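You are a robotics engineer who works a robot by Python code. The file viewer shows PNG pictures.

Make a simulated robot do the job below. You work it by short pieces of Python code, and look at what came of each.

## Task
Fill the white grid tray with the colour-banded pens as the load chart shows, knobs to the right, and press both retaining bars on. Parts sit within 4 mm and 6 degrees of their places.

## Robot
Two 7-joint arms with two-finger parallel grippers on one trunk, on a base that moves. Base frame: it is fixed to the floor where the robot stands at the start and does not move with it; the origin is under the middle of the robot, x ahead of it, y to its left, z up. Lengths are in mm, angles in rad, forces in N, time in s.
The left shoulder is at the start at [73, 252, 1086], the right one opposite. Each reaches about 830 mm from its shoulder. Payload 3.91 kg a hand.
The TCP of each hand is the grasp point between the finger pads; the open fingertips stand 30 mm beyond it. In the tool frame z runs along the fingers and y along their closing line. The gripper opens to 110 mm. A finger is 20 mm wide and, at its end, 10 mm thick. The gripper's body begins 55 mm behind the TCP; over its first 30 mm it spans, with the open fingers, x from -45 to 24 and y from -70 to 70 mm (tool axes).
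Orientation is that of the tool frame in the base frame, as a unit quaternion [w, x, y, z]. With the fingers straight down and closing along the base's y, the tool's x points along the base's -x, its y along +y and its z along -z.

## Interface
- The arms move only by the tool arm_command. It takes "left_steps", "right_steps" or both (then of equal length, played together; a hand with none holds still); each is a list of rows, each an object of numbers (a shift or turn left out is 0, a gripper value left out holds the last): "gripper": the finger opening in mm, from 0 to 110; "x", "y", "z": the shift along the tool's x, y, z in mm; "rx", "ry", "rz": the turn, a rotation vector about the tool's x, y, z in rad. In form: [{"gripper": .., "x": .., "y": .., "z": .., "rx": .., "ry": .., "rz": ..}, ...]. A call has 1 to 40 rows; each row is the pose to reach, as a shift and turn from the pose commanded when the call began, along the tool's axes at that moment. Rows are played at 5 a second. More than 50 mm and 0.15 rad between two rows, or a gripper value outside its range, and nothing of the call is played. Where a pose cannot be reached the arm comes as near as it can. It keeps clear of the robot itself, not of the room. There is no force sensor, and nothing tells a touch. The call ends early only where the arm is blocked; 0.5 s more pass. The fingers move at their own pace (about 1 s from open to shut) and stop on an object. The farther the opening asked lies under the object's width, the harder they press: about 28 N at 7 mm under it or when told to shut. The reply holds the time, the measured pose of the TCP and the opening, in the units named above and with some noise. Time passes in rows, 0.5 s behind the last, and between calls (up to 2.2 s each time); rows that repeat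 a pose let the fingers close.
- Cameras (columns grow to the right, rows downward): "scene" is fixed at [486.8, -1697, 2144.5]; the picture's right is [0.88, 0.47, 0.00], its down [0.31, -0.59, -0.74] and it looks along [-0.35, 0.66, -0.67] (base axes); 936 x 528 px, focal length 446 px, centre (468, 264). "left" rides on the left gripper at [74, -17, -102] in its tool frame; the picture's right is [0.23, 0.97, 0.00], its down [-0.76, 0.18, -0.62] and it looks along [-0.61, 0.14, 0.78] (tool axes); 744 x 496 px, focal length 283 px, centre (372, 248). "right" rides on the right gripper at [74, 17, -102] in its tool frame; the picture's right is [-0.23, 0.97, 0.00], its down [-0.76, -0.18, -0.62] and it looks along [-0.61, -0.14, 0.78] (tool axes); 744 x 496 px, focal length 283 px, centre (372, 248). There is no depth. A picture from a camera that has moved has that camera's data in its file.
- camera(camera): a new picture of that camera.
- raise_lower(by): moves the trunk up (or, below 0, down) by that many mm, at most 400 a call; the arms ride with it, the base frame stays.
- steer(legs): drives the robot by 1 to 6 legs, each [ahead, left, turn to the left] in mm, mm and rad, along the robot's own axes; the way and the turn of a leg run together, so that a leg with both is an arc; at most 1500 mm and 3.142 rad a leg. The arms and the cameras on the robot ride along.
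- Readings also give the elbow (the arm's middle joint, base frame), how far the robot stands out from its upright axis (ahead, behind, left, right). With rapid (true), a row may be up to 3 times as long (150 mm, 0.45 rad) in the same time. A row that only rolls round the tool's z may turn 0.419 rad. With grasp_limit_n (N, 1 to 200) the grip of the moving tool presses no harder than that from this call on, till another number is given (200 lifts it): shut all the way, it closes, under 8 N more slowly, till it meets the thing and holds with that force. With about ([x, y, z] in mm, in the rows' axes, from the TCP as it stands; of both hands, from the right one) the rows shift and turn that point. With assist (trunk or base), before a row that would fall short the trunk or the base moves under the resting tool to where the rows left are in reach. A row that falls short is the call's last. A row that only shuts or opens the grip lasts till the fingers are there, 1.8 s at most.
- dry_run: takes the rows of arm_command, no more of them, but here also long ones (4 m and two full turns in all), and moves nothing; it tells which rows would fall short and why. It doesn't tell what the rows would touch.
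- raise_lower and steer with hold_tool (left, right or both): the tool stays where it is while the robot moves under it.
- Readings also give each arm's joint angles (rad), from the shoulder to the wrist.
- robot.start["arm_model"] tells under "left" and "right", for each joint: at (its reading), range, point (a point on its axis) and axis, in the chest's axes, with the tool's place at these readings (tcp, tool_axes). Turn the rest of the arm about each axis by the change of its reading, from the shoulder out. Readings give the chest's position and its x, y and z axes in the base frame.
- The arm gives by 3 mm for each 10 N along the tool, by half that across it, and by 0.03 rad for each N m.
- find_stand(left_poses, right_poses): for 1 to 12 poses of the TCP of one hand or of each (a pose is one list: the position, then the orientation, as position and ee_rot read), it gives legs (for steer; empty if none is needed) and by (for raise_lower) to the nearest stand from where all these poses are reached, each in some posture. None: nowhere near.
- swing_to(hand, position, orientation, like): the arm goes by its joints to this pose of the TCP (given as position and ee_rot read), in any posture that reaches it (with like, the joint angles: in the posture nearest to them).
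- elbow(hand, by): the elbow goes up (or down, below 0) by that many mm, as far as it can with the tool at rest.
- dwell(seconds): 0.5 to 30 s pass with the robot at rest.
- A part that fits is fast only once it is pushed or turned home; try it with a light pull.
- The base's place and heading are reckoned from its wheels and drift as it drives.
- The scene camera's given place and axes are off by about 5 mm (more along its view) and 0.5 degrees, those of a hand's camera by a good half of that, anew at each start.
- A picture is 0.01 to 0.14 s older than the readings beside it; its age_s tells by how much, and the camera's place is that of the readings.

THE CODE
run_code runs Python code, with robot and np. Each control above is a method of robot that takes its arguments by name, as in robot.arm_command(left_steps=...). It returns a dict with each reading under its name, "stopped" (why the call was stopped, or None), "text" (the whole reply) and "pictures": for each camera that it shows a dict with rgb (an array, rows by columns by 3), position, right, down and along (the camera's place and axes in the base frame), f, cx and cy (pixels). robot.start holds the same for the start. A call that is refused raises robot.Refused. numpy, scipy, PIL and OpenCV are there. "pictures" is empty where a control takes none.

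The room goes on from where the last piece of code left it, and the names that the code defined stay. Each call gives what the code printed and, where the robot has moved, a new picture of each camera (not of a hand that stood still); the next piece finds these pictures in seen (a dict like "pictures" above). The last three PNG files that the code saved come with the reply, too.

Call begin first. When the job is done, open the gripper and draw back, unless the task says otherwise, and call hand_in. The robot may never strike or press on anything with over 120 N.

Request:
begin()

```text
The code runs in /workdir/runs/start0.
t: 0.0
left_position: [470.2, 212.0, 1135.3]
left_ee_rot: [0.0, -0.001, 1.0, -0.002]
left_gripper_width: 110.1
left_joint angles: [2.492, 0.716, -1.353, 1.709, -1.189, 1.979, -2.032]
left_elbow: [321.8, 449.9, 1194.8]
right_position: [396.9, -172.4, 1123.9]
right_ee_rot: [0.001, 0.0, 1.0, 0.0]
right_gripper_width: 109.9
right_joint angles: [2.519, 0.721, -1.326, 1.979, -1.056, 1.897, -1.758]
right_elbow: [315.9, -450.3, 1201.0]
trunk travel left (down, up): [-350.0, 164.0]
robot x, y, heading: [-0.4, 0.0, -0.002]
stands out: [520.0, 306.0, 521.0, 519.0]
chest position: [56.0, -0.7, 1097.2]
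chest axes: [[0.8595, 0.0, -0.5112], [0.0, 1.0, 0.0], [0.5112, 0.0, 0.8595]]
at 0 s; pictures: scene, right, left
```

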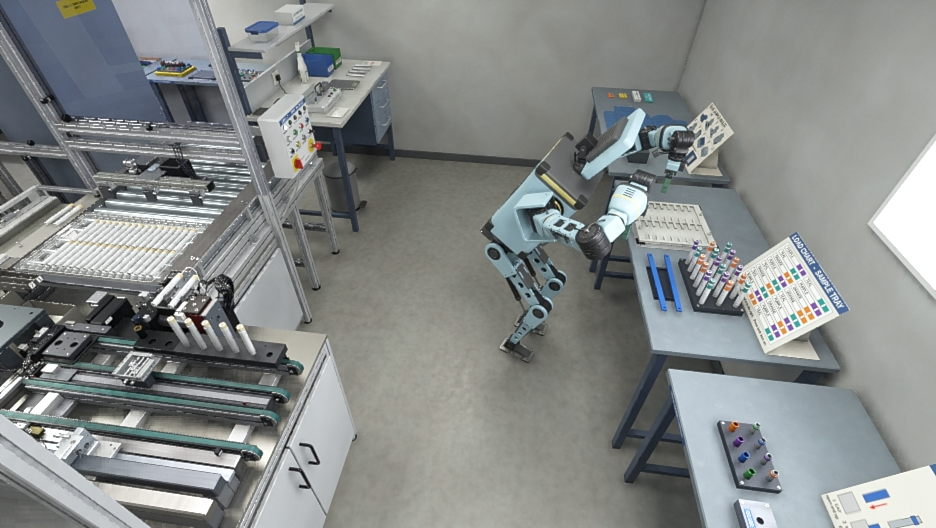

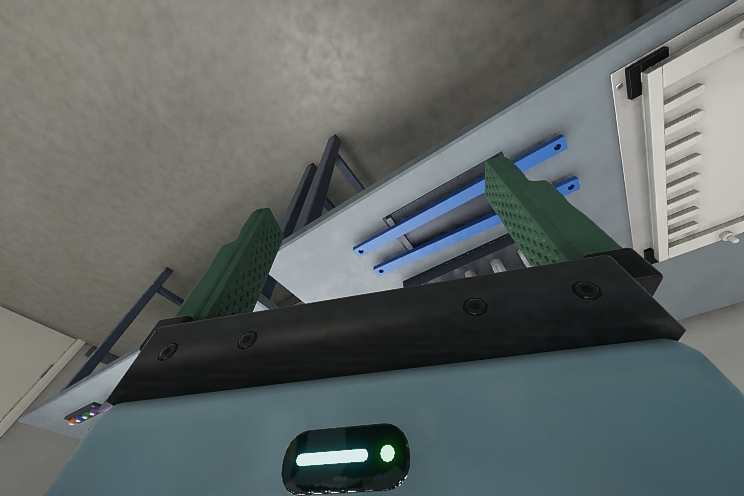

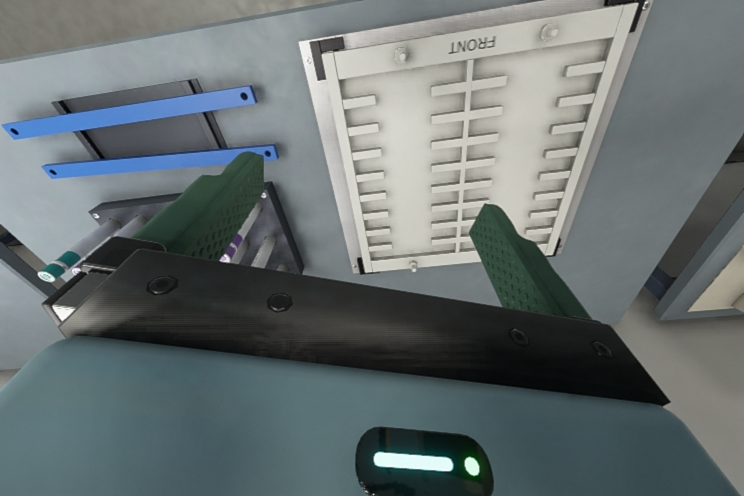

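```python
from PIL import Image
import cv2, json
print(robot.start.keys())
print(json.dumps(robot.start['arm_model'],default=lambda o:o.tolist()))
P=robot.start['pictures']
for k,v in P.items(): print(k,{a:b for a,b in v.items() if a!='rgb'})
im=Image.fromarray(P['scene']['rgb']).crop((600,170,870,380)).resize((1350,1050),Image.LANCZOS); im.save('a.png')
print([m for m in dir(robot) if not m.startswith('_')])
```

```text
dict_keys(['stopped', 'text', 't', 'left_position', 'left_ee_rot', 'left_gripper_width', 'left_joint angles', 'left_elbow', 'right_position', 'right_ee_rot', 'right_gripper_width', 'right_joint angles', 'right_elbow', 'trunk travel left (down, up)', 'robot x, y, heading', 'stands out', 'chest position', 'chest axes', 'pictures', 'arm_model'])
{"left": {"at": [2.49303, 0.71489, -1.35193, 1.70938, -1.18787, 1.97973, -2.03226], "range": [[-1.15192, 2.96706], [-0.40143, 2.56563], [-2.56563, 2.56563], [0.03491, 2.51327], [-2.86234, 2.86234], [-2.00713, 2.00713], [-3.00197, 3.00197]], "point": [[20.0, 182.0, 0.0], [20.0, 252.0, 0.0], [65.5, 317.5, 60.1], [178.2, 448.1, 219.5], [207.3, 383.8, 294.3], [238.3, 212.4, 409.6], [266.4, 212.3, 362.3]], "axis": [[0.0, -1.0, 0.0], [-0.7969, 0.0, 0.6041], [-0.4562, -0.6556, -0.6018], [0.8639, -0.164, -0.4762], [-0.1485, 0.8206, -0.5519], [0.7692, 0.4466, 0.4571], [-0.5113, 0.001, 0.8594]], "slides": [false, false, false, false, false, false, false], "tcp": [335.4, 212.2, 246.3], "tool_axes": [[-0.8594, -0.0015, -0.5113], [-0.0008, 1.0, -0.0017], [0.5113, -0.001, -0.8594]]}, "right": {"at": [2.51903, 0.72012, -1.32558, 1.97851, -1.0568, 1.89647, -1.75737], "range": [[-1.15192, 2.96706], [-0.40143, 2.56563], [-2.56563, 2.56563], [0.03491, 2.51327], [-2.86234, 2.86234], [-2.00713, 2.00713], [-3.00197, 3.00197]], "point":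 [[20.0, -182.0, 0.0], [20.0, -252.0, 0.0], [63.8, -317.8, 61.0], [171.2, -449.6, 223.1], [184.1, -367.6, 283.6], [181.5, -173.1, 359.9], [209.6, -173.1, 312.6]], "axis": [[0.0, -1.0, 0.0], [0.8124, 0.0, -0.5831], [0.4383, -0.6595, 0.6107], [-0.8814, -0.1825, 0.4356], [-0.0123, 0.9309, 0.365], [-0.8445, 0.1857, -0.5022], [0.5112, 0.0001, -0.8595]], "slides": [false, false, false, false, false, false, false], "tcp": [278.7, -173.1, 196.6], "tool_axes": [[-0.8595, 0.0002, -0.5112], [0.0001, 1.0, 0.0002], [0.5112, 0.0001, -0.8595]]}}
scene {'position': array([  486.8, -1697. ,  2144.5]), 'right': array([0.8834, 0.4686, 0.    ]), 'down': array([ 0.3126, -0.5893, -0.7449]), 'along': array([-0.3491,  0.6581, -0.6671]), 'f': 445.9, 'cx': 468.0, 'cy': 264.0, 'age_s': 0.067}
right {'position': array([ 322.4, -155.1, 1224.1]), 'right': array([2.282e-01, 9.736e-01, 5.000e-04]), 'down': array([ 0.7611, -0.1787,  0.6235]), 'along': array([ 0.6072, -0.1419, -0.7819]), 'f': 283.2, 'cx': 372.0, 'cy': 248.0, 'age_s': 0.044}
left {'position': array([ 395.9,  195.8, 1239. ]), 'right': array([-0.2294,  0.9733, -0.0011]), 'down': array([0.7601, 0.1799, 0.6243]), 'along': array([ 0.6079,  0.1423, -0.7811]), 'f': 283.2, 'cx': 372.0, 'cy': 248.0, 'age_s': 0.041}
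['Refused', 'start']
at 0 s; pictures: a.png
```

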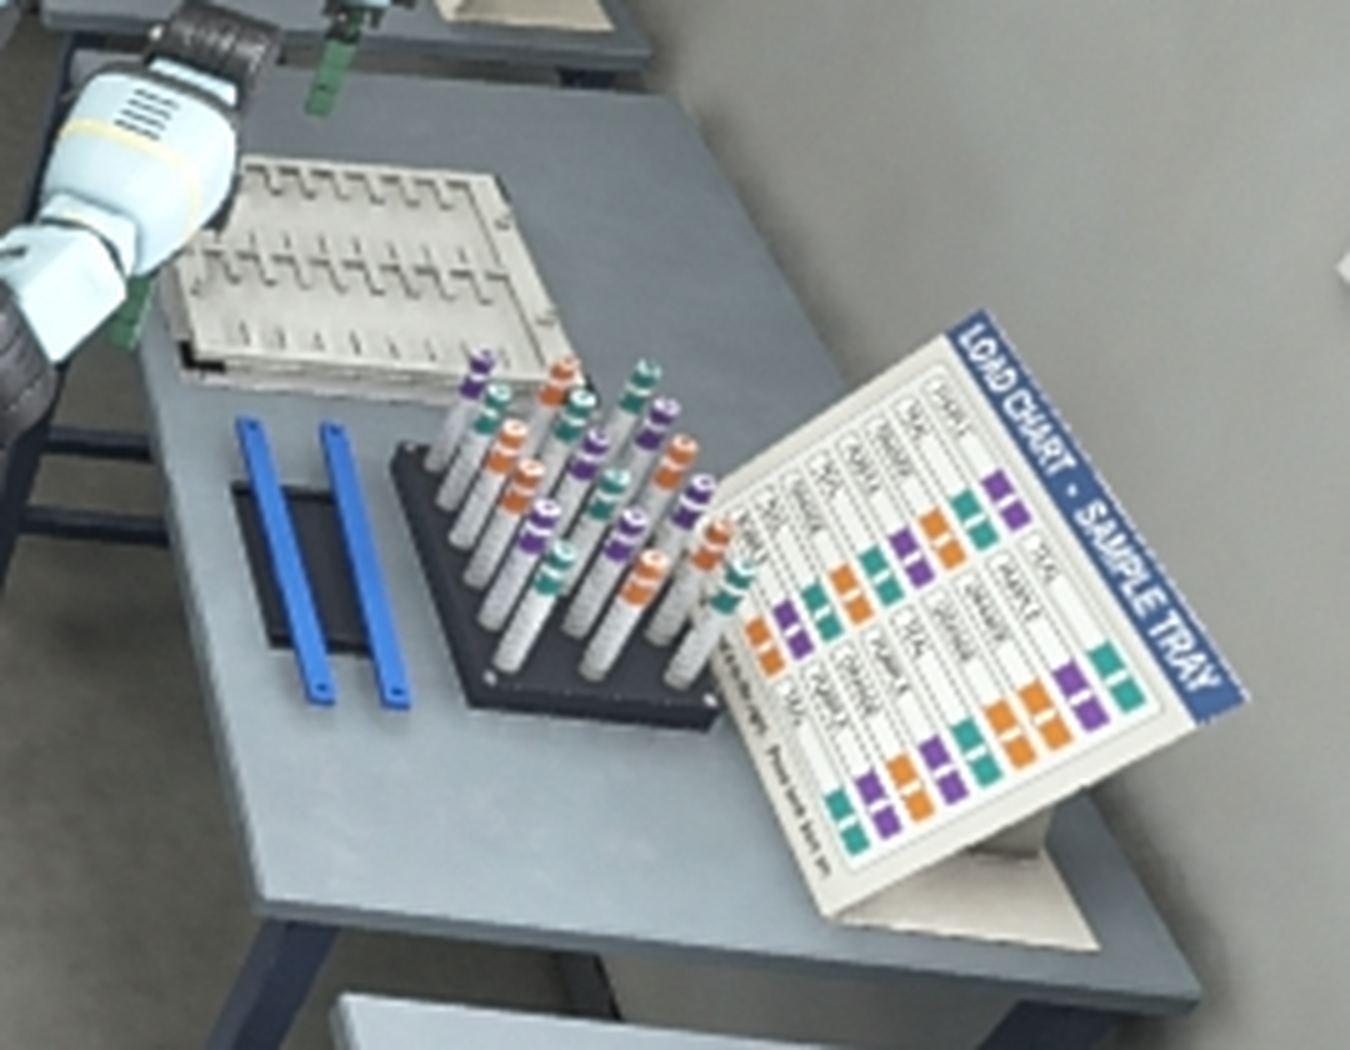

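```python
from scipy.spatial.transform import Rotation as Rot
np.set_printoptions(precision=2,suppress=True,linewidth=160)
def ray(p,u,v):
    d=np.array(p['along'])+np.array(p['right'])*(u-p['cx'])/p['f']+np.array(p['down'])*(v-p['cy'])/p['f']
    return np.array(p['position'],float),d/np.linalg.norm(d)
def onz(p,u,v,z):
    o,d=ray(p,u,v); return o+d*(z-o[2])/d[2]
def proj(p,X):
    d=np.array(X,float)-p['position']; w=d@p['along']
    return np.stack([p['cx']+p['f']*(d@p['right'])/w,p['cy']+p['f']*(d@p['down'])/w],-1)
def tri(obs):
    A=np.zeros((3,3));b=np.zeros(3)
    for p,u,v in obs:
        o,d=ray(p,u,v);M=np.eye(3)-np.outer(d,d);A+=M;b+=M@o
    X=np.linalg.solve(A,b)
    return X,[np.round(proj(p,X)-[u,v],1).tolist() for p,u,v in obs]
def crop(p,box,s=4,name='a.png',rot=False):
    im=Image.fromarray(p['rgb']).crop(box); im=im.resize((im.width*s,im.height*s),Image.LANCZOS)
    if rot: im=im.rotate(180)
    im.save(name)
L,R,S=P['left'],P['right'],P['scene']
print(tri([(L,244,96),(R,558,146),(S,600+250/5,170+426/5)]))
print(tri([(L,266,154),(R,571,186),(S,600+333/5,170+430/5)]))
print(tri([(L,12,131),(R,361,251),(S,600+320/5,170+688/5)]))
print(tri([(L,53,172),(R,379,271),(S,600+396/5,170+692/5)]))
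print(tri([(L,414,266),(S,600+545/5,170+318/5)]))
print(tri([(L,403,54),(R,727,237)]))
print(tri([(L,308,61),(R,619,86)]))
crop(L,(280,0,680,290),3)
```

```text
(array([504.29,  53.72, 830.03]), [[1.8, -2.0], [-7.9, -3.3], [2.2, -1.6]])
(array([572.11,  81.68, 832.38]), [[1.3, -3.4], [-7.2, -2.4], [2.4, -1.8]])
(array([ 619.86, -254.25,  833.16]), [[4.1, -2.4], [-5.3, -2.8], [3.0, -1.4]])
(array([ 674.44, -230.7 ,  832.66]), [[0.9, -2.9], [-3.5, -3.0], [3.1, -1.2]])
(array([724.89, 352.58, 828.66]), [[-1.5, -6.5], [2.5, -1.5]])
(array([ 470.82,  164.8 , 1027.99]), [[-95.8, 83.5], [138.6, -84.1]])
(array([451.19, 127.71, 826.56]), [[-0.2, 0.7], [0.2, -0.6]])
at 0 s; pictures: a.png
```

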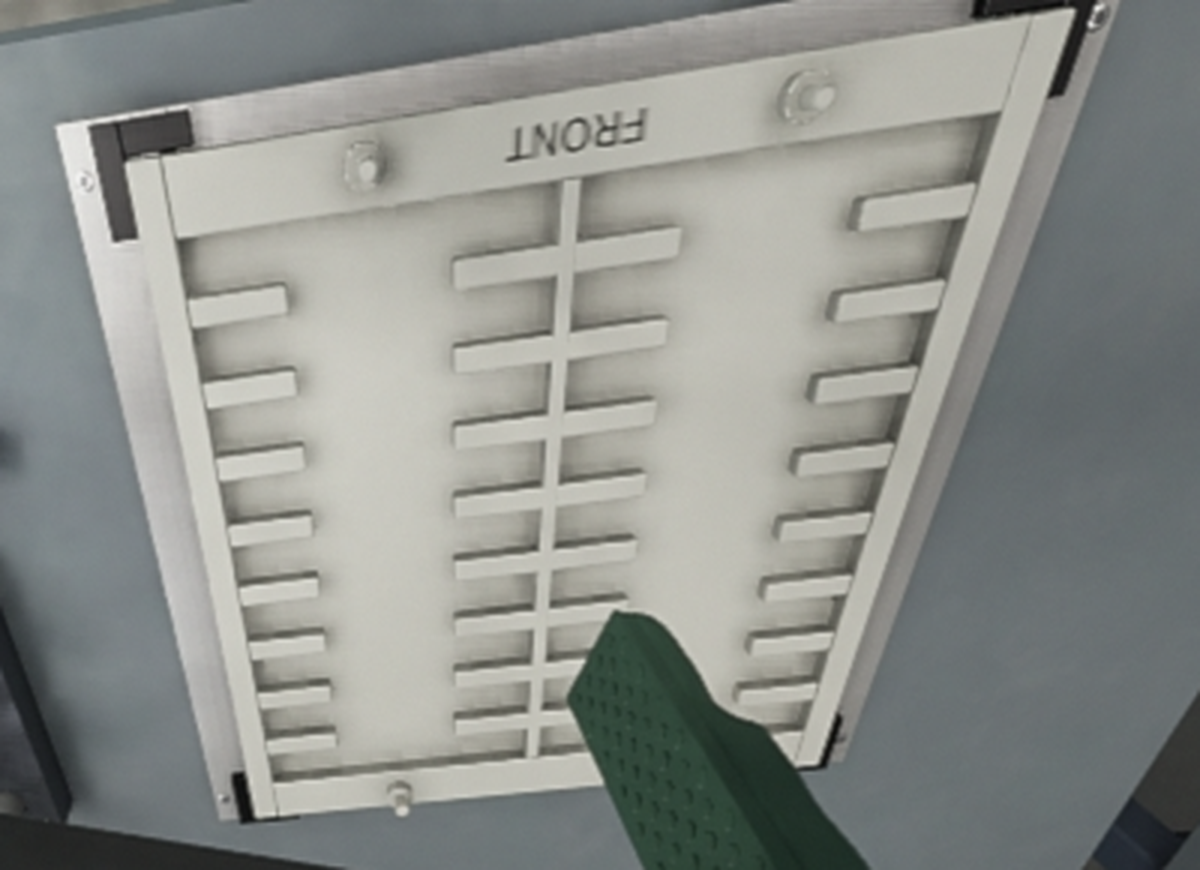

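```python
def ortho(p,z,x0,x1,y0,y1,s=1.0,ang=0.0,org=(0,0),grid=50):
    # picture: up=+x', left=+y' in a frame turned by ang about org
    H=int((x1-x0)*s);W=int((y1-y0)*s)
    xs=x1-(np.arange(H)+.5)/s; ys=y1-(np.arange(W)+.5)/s
    X,Y=np.meshgrid(xs,ys,indexing='ij')
    c,sn=np.cos(ang),np.sin(ang)
    Pw=np.stack([org[0]+c*X-sn*Y,org[1]+sn*X+c*Y,np.full_like(X,z)],-1)
    uv=proj(p,Pw).astype(np.float32)
    w=(Pw-p['position'])@p['along']; uv[w<=0]=-100
    im=cv2.remap(p['rgb'],uv[...,0]-0.5,uv[...,1]-0.5,cv2.INTER_CUBIC)
    im=np.ascontiguousarray(im)
    if grid:
        for x in range(int(np.ceil(x0/grid))*grid,int(x1)+1,grid):
            r=int((x1-x)*s); cv2.line(im,(0,r),(10,r),(255,0,0),1); cv2.putText(im,str(x),(12,r+4),0,0.4,(255,0,0),1)
        for y in range(int(np.ceil(y0/grid))*grid,int(y1)+1,grid):
            q=int((y1-y)*s); cv2.line(im,(q,0),(q,10),(255,0,0),1); cv2.putText(im,str(y),(q-12,22),0,0.4,(255,0,0),1)
        for x in range(int(np.ceil(x0/grid))*grid,int(x1)+1,grid):
            for y in range(int(np.ceil(y0/grid))*grid,int(y1)+1,grid):
                cv2.circle(im,(int((y1-y)*s),int((x1-x)*s)),1,(255,0,0),-1)
    return im
def sv(im,name='a.png'): Image.fromarray(im).save(name)
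sv(ortho(L,835,250,1150,-600,700,1),'a.png')
sv(ortho(S,825,250,1350,-700,700,1),'b.png')
```

```text
at 0 s; pictures: a.png, b.png
```

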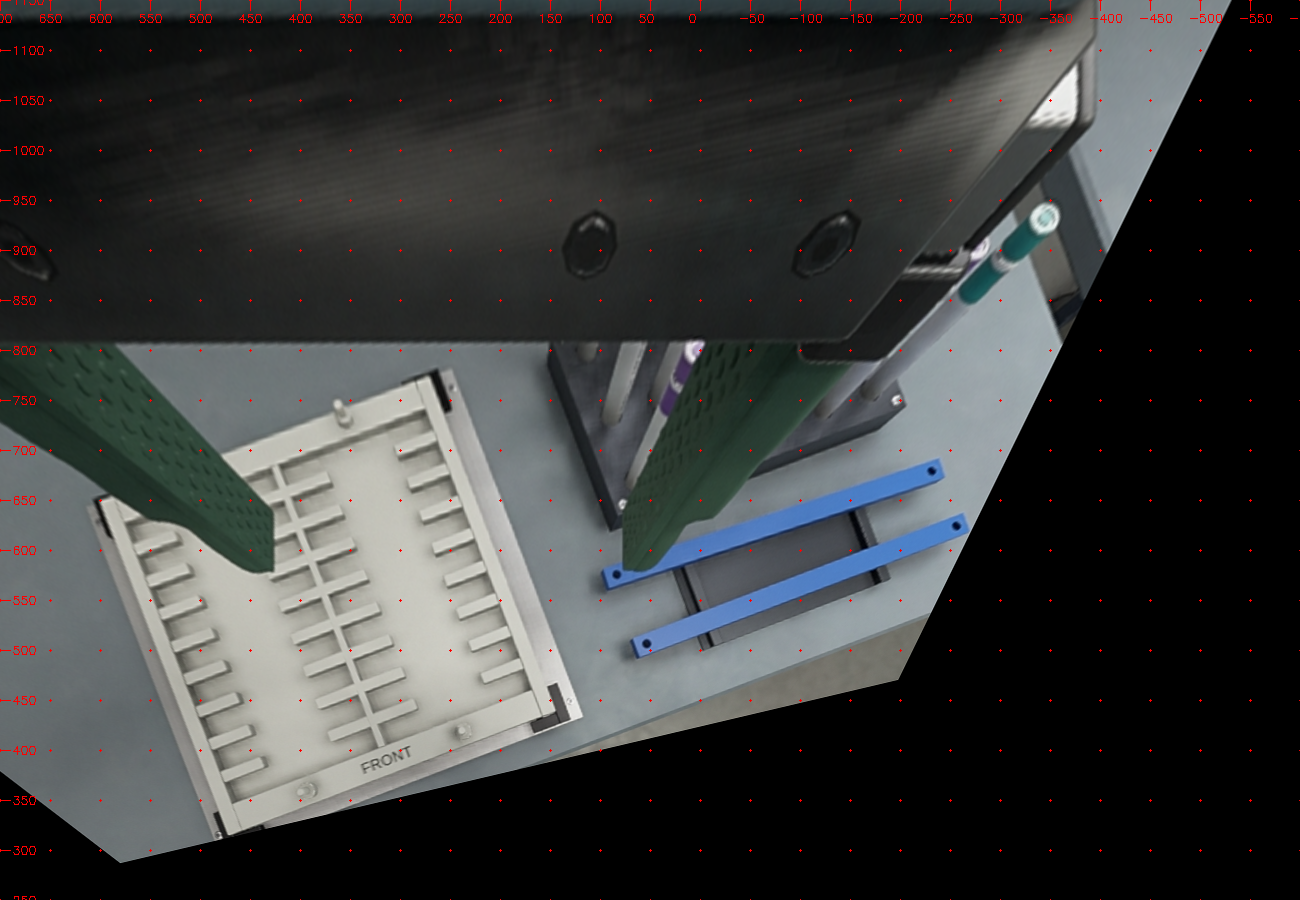

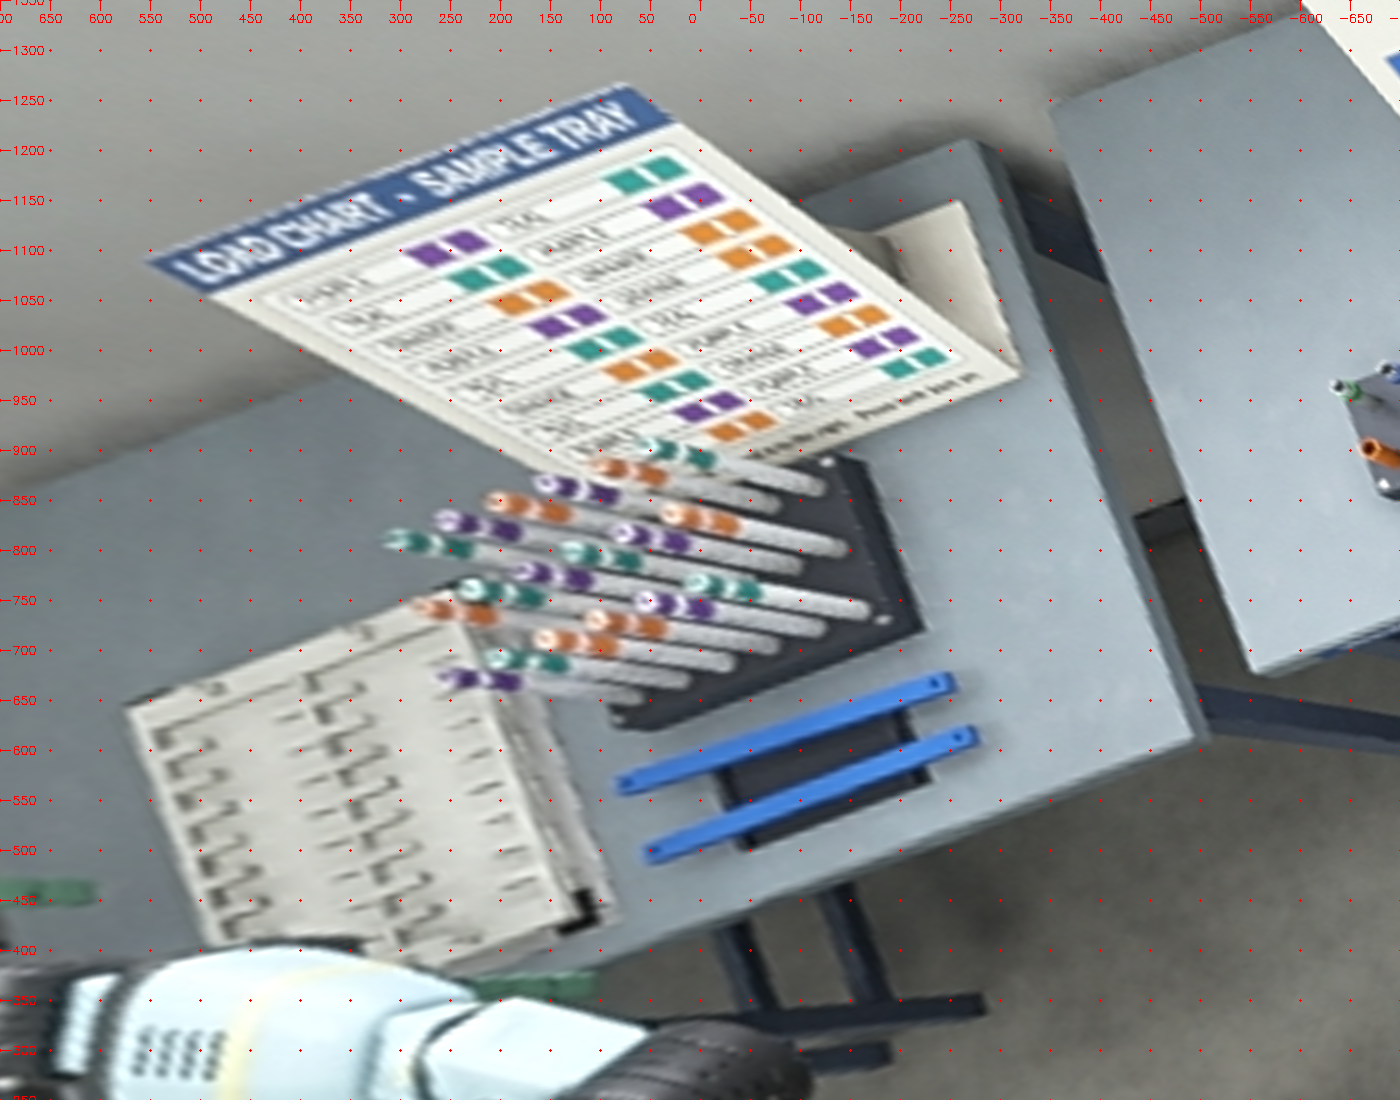

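```python
def q2R(q): return Rot.from_quat([q[1],q[2],q[3],q[0]]).as_matrix()
def R2q(R):
    q=Rot.from_matrix(R).as_quat(); return [float(q[3]),float(q[0]),float(q[1]),float(q[2])]
def Rz(a): return Rot.from_rotvec([0,0,a]).as_matrix()
def Ry(a): return Rot.from_rotvec([0,a,0]).as_matrix()
def Rx(a): return Rot.from_rotvec([a,0,0]).as_matrix()
AM=robot.start['arm_model']
def fk(hand,q,st=None,full=False):
    m=AM[hand]; Rr=np.eye(3); t=np.zeros(3); pts=[]
    for i in range(7):
        p=np.array(m['point'][i]); a=np.array(m['axis'][i]); a=a/np.linalg.norm(a)
        pts.append(Rr@p+t)
        Ri=Rot.from_rotvec(a*(q[i]-m['at'][i])).as_matrix()
        t=t+Rr@(p-Ri@p); Rr=Rr@Ri
    pos=Rr@np.array(m['tcp'])+t; Rt=Rr@np.array(m['tool_axes']).T
    st=st or ST
    C=np.array(st['chest axes']).T; c=np.array(st['chest position'])
    if full: return C@pos+c, C@Rt, [C@p+c for p in pts]
    return C@pos+c, C@Rt
ST=robot.start
for h in ('left','right'):
    p,Rm,pts=fk(h,ST[h+'_joint angles'],full=True); print(p,ST[h+'_position']); print(Rm); print(np.array(pts))
r=robot.dry_run(right_steps=[{'z':-50}]); print(r['text'])
```

```text
[ 470.64  212.01 1136.77] [470.2, 212.0, 1135.3]
[[-1. -0. -0.]
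 [-0.  1. -0.]
 [ 0. -0. -1.]]
[[  73.19  181.3  1086.98]
 [  73.19  251.3  1086.98]
 [ 142.98  316.88 1115.27]
 [ 321.3   447.69 1194.4 ]
 [ 384.74  383.49 1243.69]
 [ 470.76  212.22 1326.77]
 [ 470.7   212.12 1271.75]]
[ 395.86 -174.16 1123.55] [396.9, -172.4, 1123.9]
[[-1. -0. -0.]
 [-0.  1. -0.]
 [ 0. -0. -1.]]
[[  73.19 -182.7  1086.98]
 [  73.19 -252.7  1086.98]
 [ 141.97 -318.57 1116.99]
 [ 317.05 -450.53 1201.35]
 [ 359.11 -368.55 1246.73]
 [ 396.   -174.05 1313.59]
 [ 395.92 -174.09 1258.57]]
every row is in reach
at 0 s; pictures: scene
```

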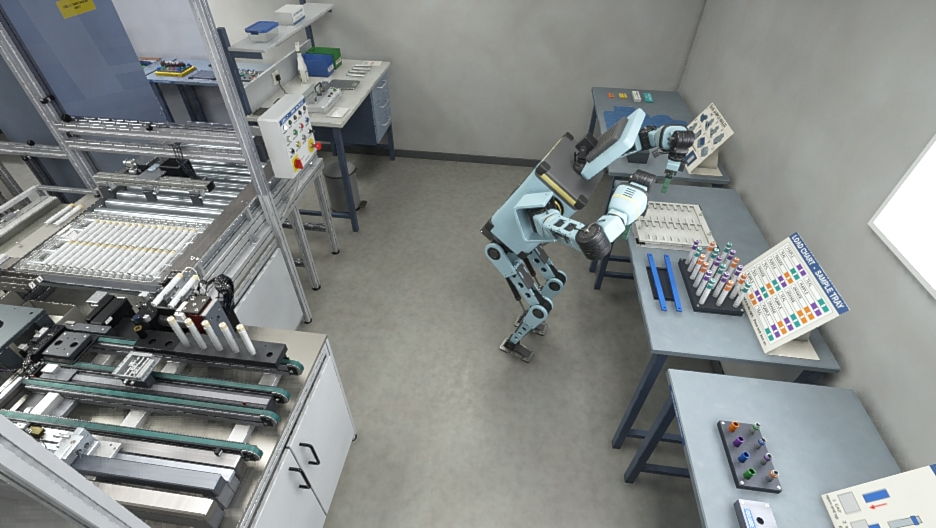

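```python
LOG=[]
CMD={}
def upd(r):
    global ST
    if 'left_position' in r:
        ST={k:v for k,v in r.items() if k!='pictures'}
    return r
def meas(h): return np.array(ST[h+'_position'],float), q2R(ST[h+'_ee_rot'])
r=upd(robot.steer(legs=[[160,-143,0]]))
print(r['text'])
```

```text
t: 2.2
left_position: [630.5, 67.0, 1137.4]
left_ee_rot: [0.001, 0.001, 1.0, 0.0]
left_gripper_width: 110.1
left_joint angles: [2.492, 0.716, -1.353, 1.709, -1.189, 1.979, -2.032]
left_elbow: [483.3, 302.2, 1194.4]
right_position: [555.5, -319.1, 1122.2]
right_ee_rot: [0.0, 0.002, 1.0, 0.0]
right_gripper_width: 109.9
right_joint angles: [2.519, 0.721, -1.326, 1.979, -1.058, 1.897, -1.758]
right_elbow: [473.5, -595.1, 1200.8]
trunk travel left (down, up): [-350.0, 164.0]
robot x, y, heading: [163.9, -146.1, -0.004]
stands out: [520.0, 306.0, 521.0, 520.0]
chest position: [216.2, -144.7, 1095.5]
chest axes: [[0.8593, -0.0024, -0.5114], [0.003, 1.0, 0.0003], [0.5114, -0.0018, 0.8593]]
at 2 s; pictures: scene, right, left
```

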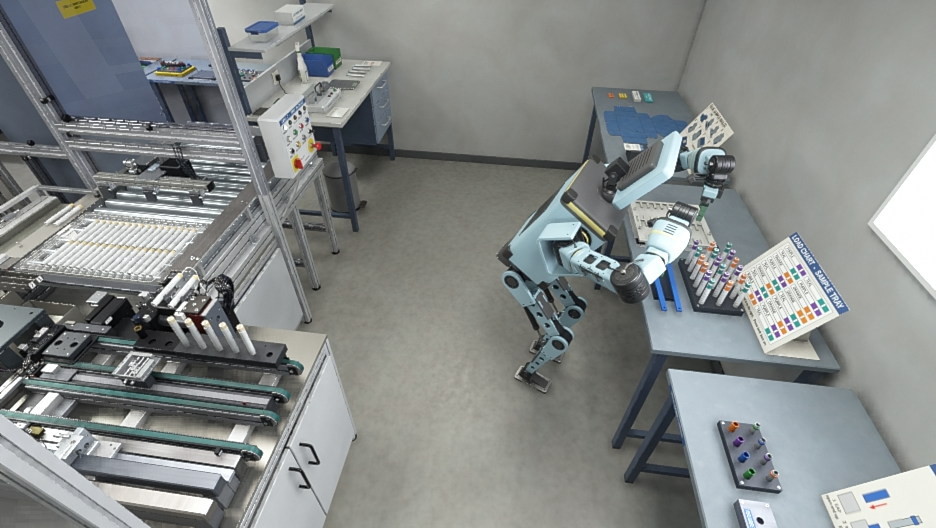

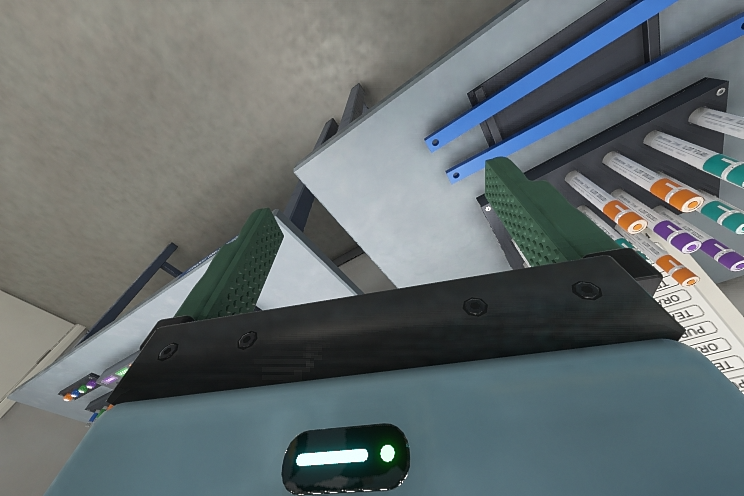

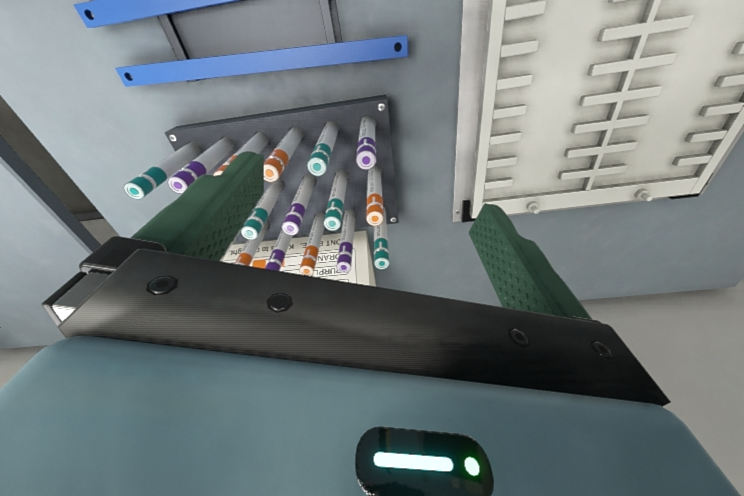

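```python
TH=np.radians(20.5); RB=Rz(TH)
def B2W(p): return RB@np.array(p,float)
def W2B(p): return np.array(p,float)@RB
R0=np.diag([-1.,1,-1])
def sync(h): CMD[h]=meas(h)
def rows_for(h,wps,step=35,astep=0.11,start=None):
    p0,Rc=start or CMD[h]; rows=[]; pp,Rp=p0,Rc
    for w in wps:
        p,Rm=np.array(w[0],float),w[1]; opt=w[2] if len(w)>2 else {}
        rv=Rot.from_matrix(Rp.T@Rm).as_rotvec()
        n=max(1,int(np.ceil(max(np.linalg.norm(p-pp)/opt.get('step',step),np.linalg.norm(rv)/opt.get('astep',astep))-1e-9)))
        for i in list(range(1,n+1))+[n]*opt.get('hold',0):
            pi=pp+(p-pp)*i/n; Ri=Rp@Rot.from_rotvec(rv*i/n).as_matrix()
            rows.append((pi,Ri,opt.get('g')))
        pp,Rp=p,Rm
    return rows
def rel(start,rows):
    p0,Rc=start; out=[]
    for p,Rm,g in rows:
        d=Rc.T@(p-p0); rv=Rot.from_matrix(Rc.T@Rm).as_rotvec()
        o=dict(x=d[0],y=d[1],z=d[2],rx=rv[0],ry=rv[1],rz=rv[2]); o={k:float(v) for k,v in o.items()}
        if g is not None: o['gripper']=float(g)
        out.append(o)
    return out
class Stop(Exception): pass
def go(h,wps,step=35,astep=0.11,verbose=True,**kw):
    rows=rows_for(h,wps,step,astep)
    while rows:
        ch=[]
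        for rw in rows[:40]:
            if ch and np.linalg.norm(Rot.from_matrix(CMD[h][1].T@rw[1]).as_rotvec())>2.9: break
            ch.append(rw)
        rows=rows[len(ch):]
        r=upd(robot.arm_command(**{h+'_steps':rel(CMD[h],ch)},**kw))
        if r['stopped']:
            print(r['text']); sync(h); raise Stop(r['stopped'])
        CMD[h]=(ch[-1][0],ch[-1][1])
    p,Rm=meas(h); e=p-CMD[h][0]; ea=Rot.from_matrix(Rm@CMD[h][1].T).as_rotvec()
    if verbose: print(h,'t',ST['t'],'B',W2B(p),'err',W2B(e),'aerr(mrad)',W2B(ea)*1000,'g',ST[h+'_gripper_width'],'q',np.array(ST[h+'_joint angles']))
    return r
def dry(h,wps,step=150,astep=0.4):
    return robot.dry_run(**{h+'_steps':rel(CMD[h],rows_for(h,wps,step,astep))})['text']
def shot(c):
    r=robot.camera(camera=c); upd(r); return r['pictures'][c]
sync('left');sync('right')
print(W2B(CMD['left'][0]),W2B(CMD['right'][0]))
wp=[(B2W([600,-370,1120]),RB@Ry(-np.radians(45))@R0)]
print(dry('right',wp))
```

```text
[ 614.04 -158.05 1137.4 ] [ 408.57 -493.43 1122.2 ]
every row is in reach
at 2 s; pictures: scene
```

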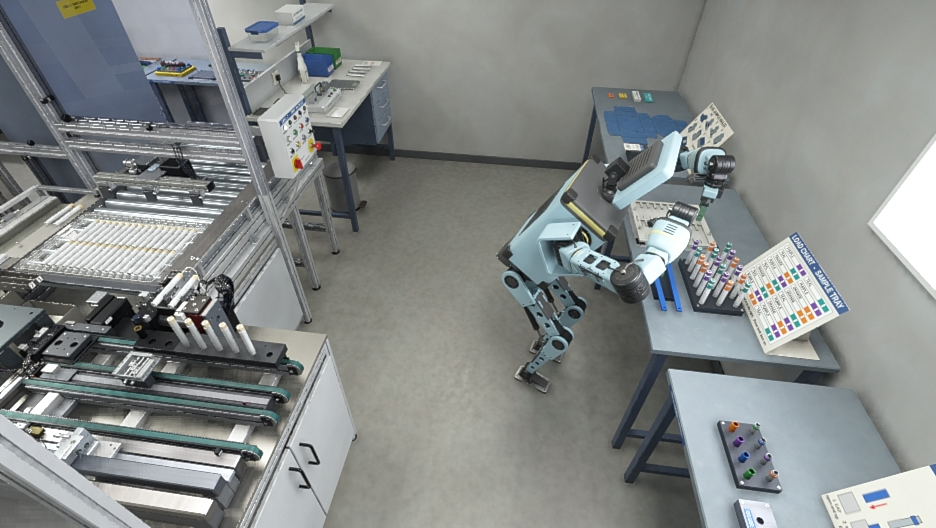

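```python
VIEWS=[]
def keep(c,tag=''):
    p=shot(c); p['tag']=tag; p['cam']=c; p['tcp']=meas(c) if c!='scene' else None; p['g']=ST.get(c+'_gripper_width'); VIEWS.append(p); return p
go('left',[(B2W([640,150,1100]),RB@R0)])
keep('left','tray0')
go('right',[(B2W([600,-340,1120]),RB@Ry(-np.radians(42))@R0)])
p=keep('right','chart')
crop(p,(122,0,622,300),3,'a.png',rot=True)
```

```text
left t 4.3 B [ 635.72   97.54 1107.4 ] err [ -4.28 -52.46   7.4 ] aerr(mrad) [ -1.97   0.36 -62.68] g 110.1 q [ 2.96  1.34 -1.9   1.81 -1.25  2.02 -2.33]
right t 6.3 B [ 600.79 -338.54 1120.4 ] err [0.79 1.46 0.4 ] aerr(mrad) [-2.58  3.83 -1.37] g 109.9 q [ 2.5   0.26 -1.46  1.79 -1.84  1.43 -1.91]
at 6 s; pictures: scene, right, left, a.png
```

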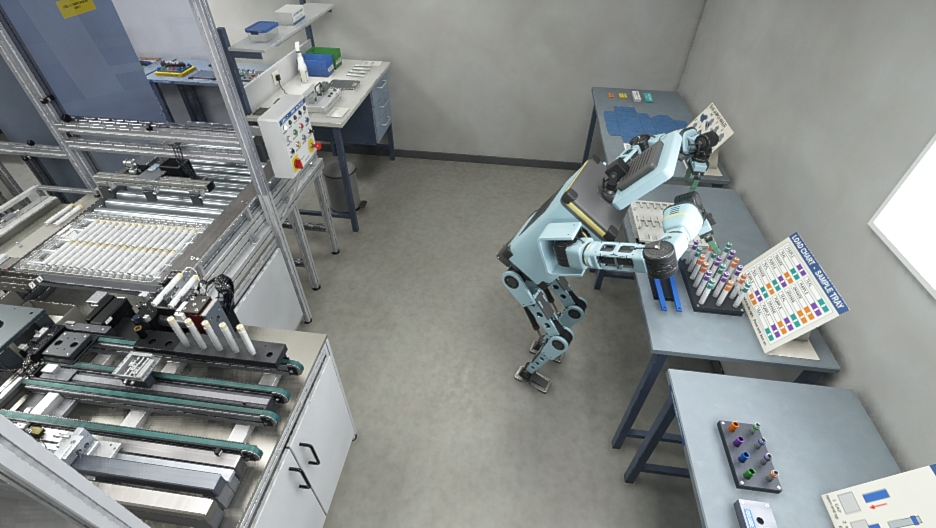

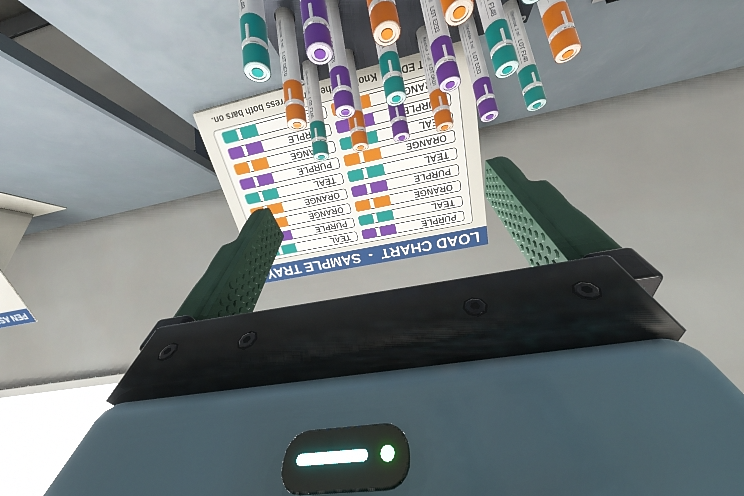

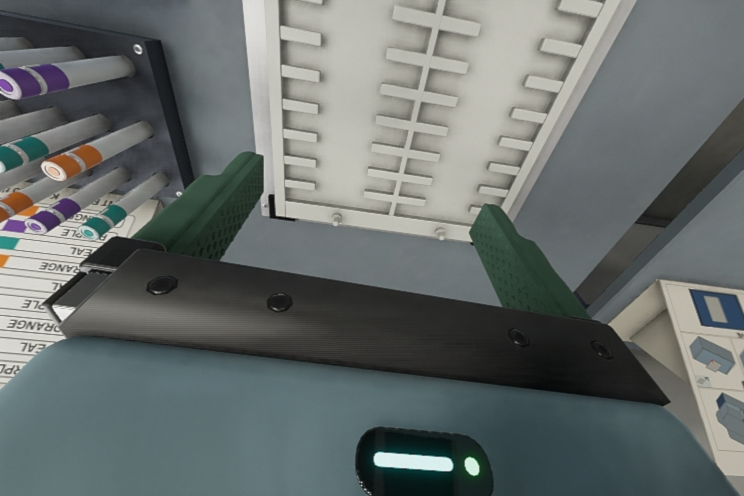

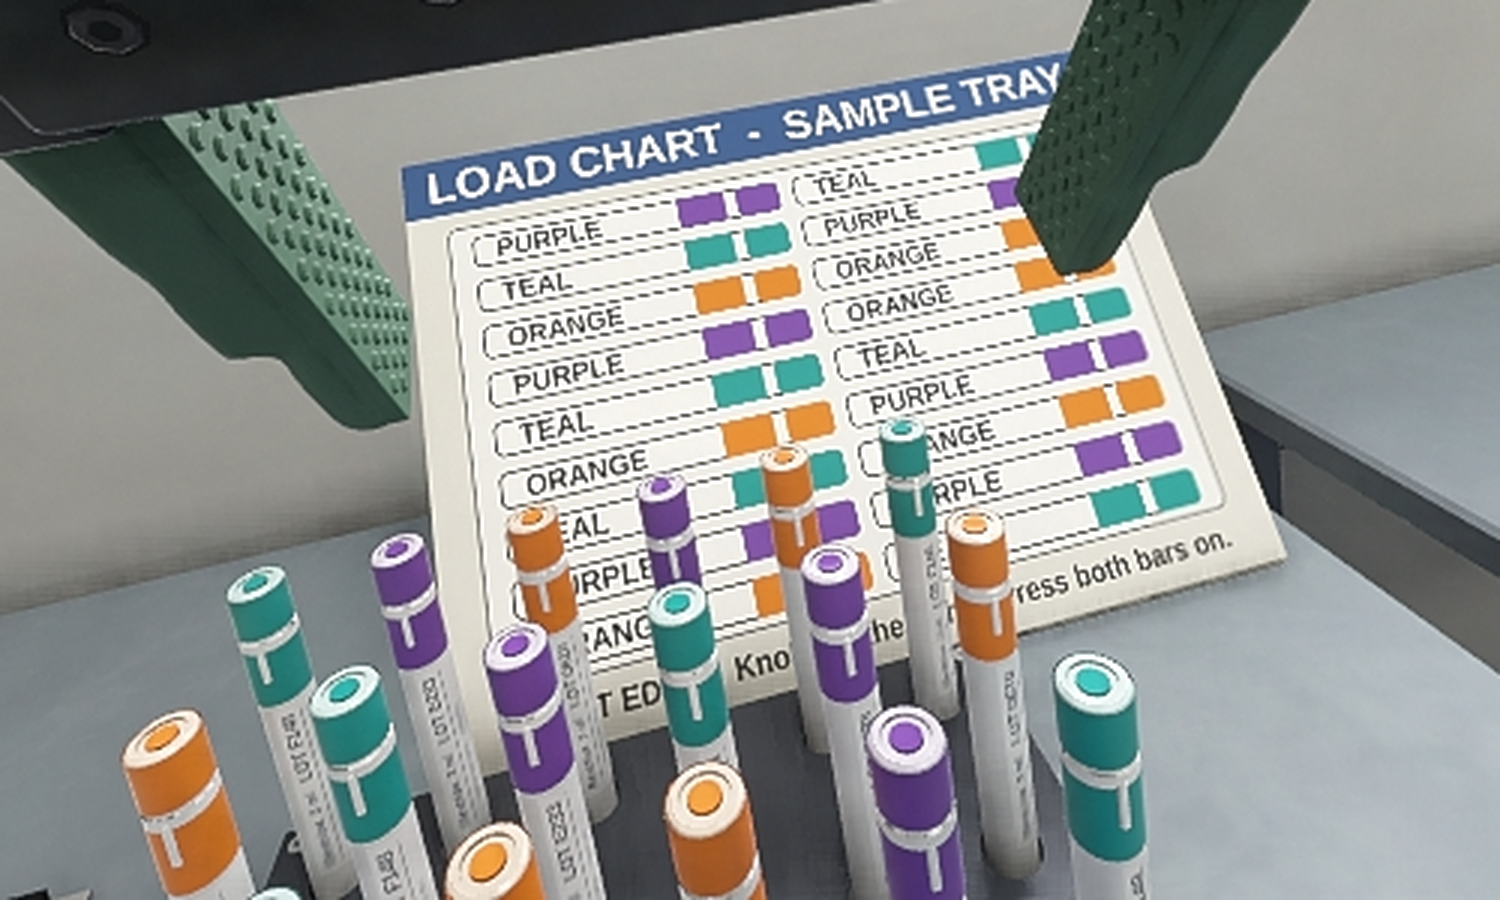

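```python
CHART={'L':list('PTOPTOTPO'),'R':list('TPOOTPOPT')}  # from back to front
def go(h,wps,step=35,astep=0.11,verbose=True,tol=8,**kw):
    rows=rows_for(h,wps,step,astep)
    while rows:
        ch=[]
        for rw in rows[:40]:
            if ch and np.linalg.norm(Rot.from_matrix(CMD[h][1].T@rw[1]).as_rotvec())>2.9: break
            ch.append(rw)
        rows=rows[len(ch):]
        r=upd(robot.arm_command(**{h+'_steps':rel(CMD[h],ch)},**kw)); LOG.append(r['text'])
        CMD[h]=(ch[-1][0],ch[-1][1])
        p,Rm=meas(h); e=p-CMD[h][0]; ea=Rot.from_matrix(Rm@CMD[h][1].T).as_rotvec()
        if r['stopped'] or np.linalg.norm(e)>tol or np.linalg.norm(ea)>tol*0.006:
            print(r['text']); print('err',W2B(e),W2B(ea)); sync(h); raise Stop(str(r['stopped']))
    if verbose: print(h,'t',ST['t'],'B',W2B(p),'err',W2B(e),'aerr(mrad)',W2B(ea)*1000,'g',ST[h+'_gripper_width'],'q',np.array(ST[h+'_joint angles']))
    return r
def ori(az,el):
    # tool z points to azimuth az (deg, bench frame), el deg below the horizon (over 90: leans back); camera on top
    a,e=np.radians(az),np.radians(el); d=np.array([np.cos(a),np.sin(a),0]); Z=np.array([0,0,1.])
    z=np.cos(e)*d-np.sin(e)*Z; x=np.sin(e)*d+np.cos(e)*Z
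    return RB@np.stack([x,np.cross(z,x),z],1)
sync('left')
go('right',[(B2W([380,-580,1100]),R0)])
print(meas('left')[0],ST['chest position'],ST['chest axes'])
wp=[(B2W([640,100,1020]),ori(-90,90))]
print(dry('left',wp))
for c in [(503,69),(503,233),(775,69),(775,233)]:
  for el in (90,110):
    print(c,el,dry('left',wp+[(B2W([c[0],c[1],920]),ori(-90,el)),(B2W([c[0],c[1],850]),ori(-90,el))]))
for c in [(650,-163),(780,-163),(650,-413),(780,-413)]:
    print(c,dry('left',wp+[(B2W([c[0],0,980]),ori(-90,20)),(B2W([c[0],c[1],910]),ori(-90,20))]))
```

```text
right t 8.8 B [ 379.29 -580.6  1102.2 ] err [-0.71 -0.6   2.2 ] aerr(mrad) [3.27 3.05 4.  ] g 109.9 q [ 2.51  0.99 -1.38  2.04 -1.11  1.92 -1.99]
[ 561.1  313.7 1107.1] [215.4, -144.4, 1096.2] [[0.8596, -0.0024, -0.511], [0.0029, 1.0, 0.0001], [0.511, -0.0015, 0.8596]]
every row is in reach
(503, 69) 90 left hand would fall short: row 7, 8 (row 7: joint 4 at its end (1 is at the shoulder); short by 6.0 mm and 0.0 rad; another posture of the arm reaches the last pose; with assist the robot looks for a place from which the rows are in reach)
(503, 69) 110 left hand would fall short: row 7, 8 (row 7: joint 4 at its end (1 is at the shoulder); short by 12.0 mm and 0.017 rad; the last pose is in reach with the trunk moved by 50.0 mm; with assist the robot looks for a place from which the rows are in reach)
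(503, 233) 90 every row is in reach
(503, 233) 110 every row is in reach
(775, 69) 90 every row is in reach
(775, 69) 110 every row is in reach
(775, 233) 90 every row is in reach
(775, 233) 110 every row is in reach
(650, -163) every row is in reach
(780, -163) every row is in reach
(650, -413) every row is in reach
(780, -413) every row is in reach
at 9 s; pictures: scene, right
```

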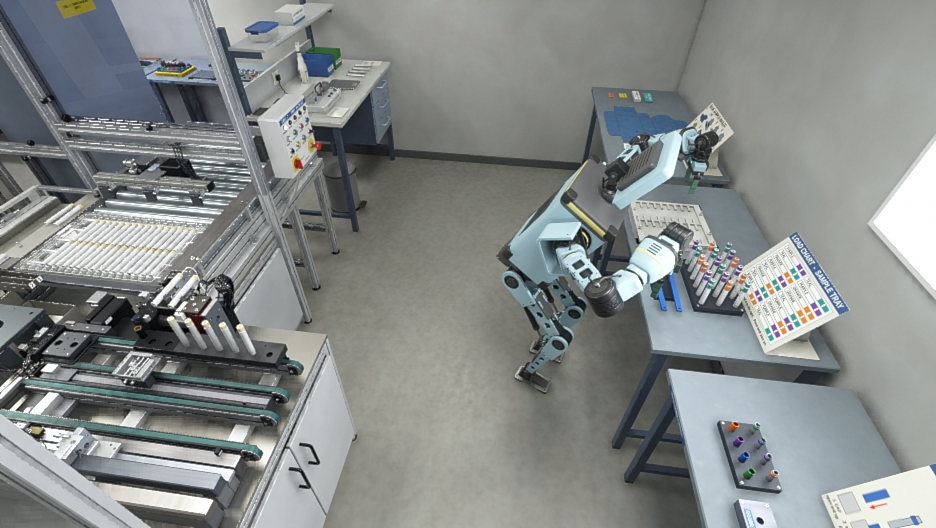

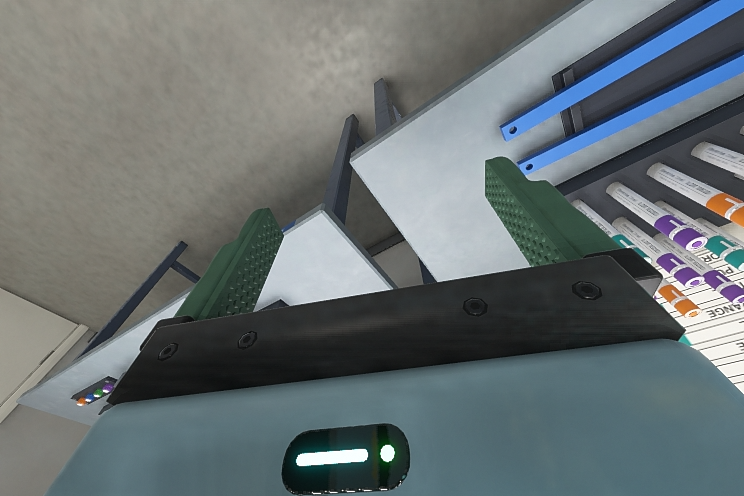

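```python
r=upd(robot.raise_lower(by=70)); print(r['text'])
sync('left');sync('right')
wp=[(B2W([640,100,1020]),ori(-90,90))]
print(dry('left',wp))
for c in [(503,69),(503,233),(775,69),(775,233)]:
  for el in (90,110):
    print(c,el,dry('left',wp+[(B2W([c[0],c[1],930]),ori(-90,el)),(B2W([c[0],c[1],850]),ori(-90,el))]))
for c in [(650,-163),(780,-163),(650,-413),(780,-413)]:
    print(c,dry('left',wp+[(B2W([c[0],0,980]),ori(-90,20)),(B2W([c[0],c[1],900]),ori(-90,20))]))
```

```text
t: 10.2
left_position: [562.1, 313.3, 1173.3]
left_ee_rot: [-0.001, -0.147, 0.989, 0.0]
left_gripper_width: 110.1
left_joint angles: [2.693, 1.321, -1.758, 1.78, -1.288, 2.011, -2.337]
left_elbow: [308.0, 424.1, 1224.2]
right_position: [559.7, -410.4, 1169.3]
right_ee_rot: [0.0, -0.002, 1.0, 0.003]
right_gripper_width: 109.9
right_joint angles: [2.229, 0.946, -1.196, 2.002, -1.183, 2.005, -1.979]
right_elbow: [427.8, -652.4, 1217.7]
trunk travel left (down, up): [-420.0, 94.0]
robot x, y, heading: [164.2, -146.3, -0.004]
stands out: [453.0, 282.0, 633.0, 580.0]
chest position: [201.6, -144.3, 1167.4]
chest axes: [[0.909, -0.0026, -0.4168], [0.0029, 1.0, 0.0001], [0.4168, -0.0013, 0.909]]
every row is in reach
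(503, 69) 90 every row is in reach
(503, 69) 110 every row is in reach
(503, 233) 90 every row is in reach
(503, 233) 110 every row is in reach
(775, 69) 90 every row is in reach
(775, 69) 110 every row is in reach
(775, 233) 90 every row is in reach
(775, 233) 110 every row is in reach
(650, -163) every row is in reach
(780, -163) every row is in reach
(650, -413) every row is in reach
(780, -413) every row is in reach
at 10 s; pictures: scene, right, left
```

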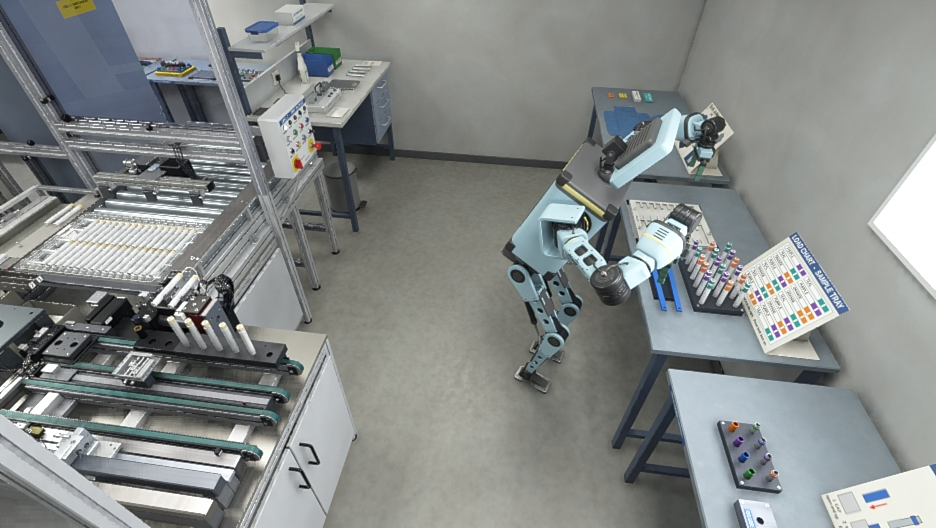

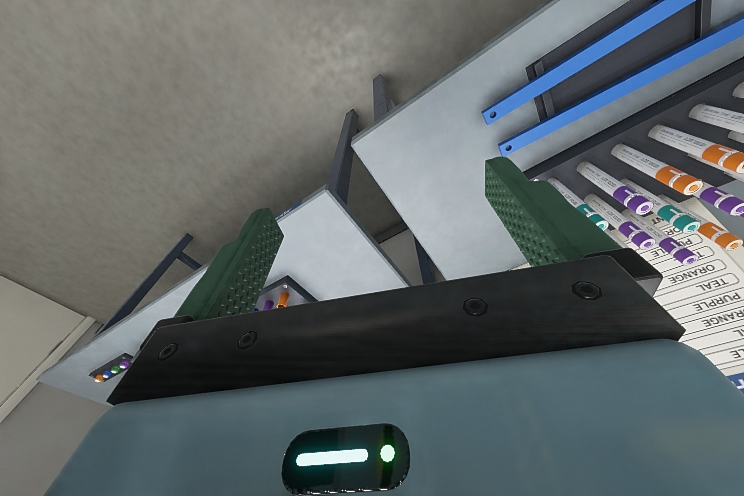

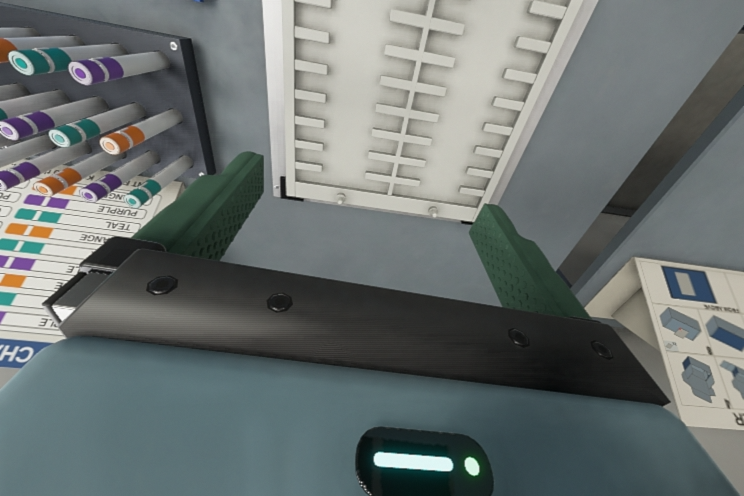

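```python
def view(pos,R,tag,h='left'):
    wp=[(B2W(pos),R)]
    t=dry(h,wp)
    if 'every row' not in t: print(tag,'skip',t); return None
    go(h,wp); robot.dwell(seconds=0.5); return keep(h,tag)
def sheet(ps,name,cols=2,h=300):
    ims=[p['rgb'][:h] if isinstance(p,dict) else p for p in ps]
    while len(ims)%cols: ims.append(np.zeros_like(ims[0]))
    sv(np.vstack([np.hstack(ims[i:i+cols]) for i in range(0,len(ims),cols)]),name)
VIEWS=[]
view((640,100,1020),ori(-90,90),'t1')
view((640,130,980),ori(-90,70),'t2')
view((540,60,930),ori(-90,90),'t3')
view((740,60,930),ori(-90,90),'t4')
view((740,200,930),ori(-90,80),'t5')
view((540,200,930),ori(-90,80),'t6')
view((530,150,950),ori(-170,85),'t7')
view((700,150,950),ori(-170,85),'t8')
sheet(VIEWS,'a.png')
```

```text
left t 13.5 B [ 640.46   99.94 1020.8 ] err [ 0.46 -0.06  0.8 ] aerr(mrad) [-4.42 -0.64  3.18] g 110.1 q [ 2.39  1.47 -1.83  1.95 -1.48  1.68 -0.72]
left t 15.3 B [640.29 132.03 979.9 ] err [ 0.29  2.03 -0.1 ] aerr(mrad) [-7.36 -3.22  9.93] g 110.1 q [ 2.31  1.66 -1.86  1.86 -1.29  1.41 -1.02]
left t 17.0 B [540.59  59.55 929.9 ] err [ 0.59 -0.45 -0.1 ] aerr(mrad) [ 0.   -0.    4.82] g 110.1 q [ 2.16  1.57 -1.88  2.35 -1.67  1.47 -0.42]
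left t 19.2 B [741.05  61.15 930.5 ] err [1.05 1.15 0.5 ] aerr(mrad) [-3.92  2.15  4.82] g 110.1 q [ 2.15  1.15 -1.9   1.54 -1.5   1.38 -0.84]
left t 21.0 B [739.14 200.55 930.7 ] err [-0.86  0.55  0.7 ] aerr(mrad) [-4.29 -2.02  2.09] g 110.1 q [ 2.09  1.4  -1.82  1.33 -1.34  1.37 -1.3 ]
left t 23.1 B [539.79 200.46 931.3 ] err [-0.21  0.46  1.3 ] aerr(mrad) [-2.12 -5.15  4.02] g 110.1 q [ 2.16  1.99 -1.79  2.13 -1.51  1.45 -1.07]
left t 26.5 B [529.61 149.82 949.7 ] err [-0.39 -0.18 -0.3 ] aerr(mrad) [-3.5  -5.88  2.48] g 110.1 q [ 2.11  1.83 -1.7   2.26 -1.54  1.61 -2.17]
left t 28.4 B [699.44 150.05 950.  ] err [-0.56  0.05  0.  ] aerr(mrad) [-3.22 -3.81  4.91] g 110.1 q [ 2.06  1.39 -1.69  1.6  -1.5   1.57 -2.4 ]
at 29 s; pictures: scene, left, a.png
```

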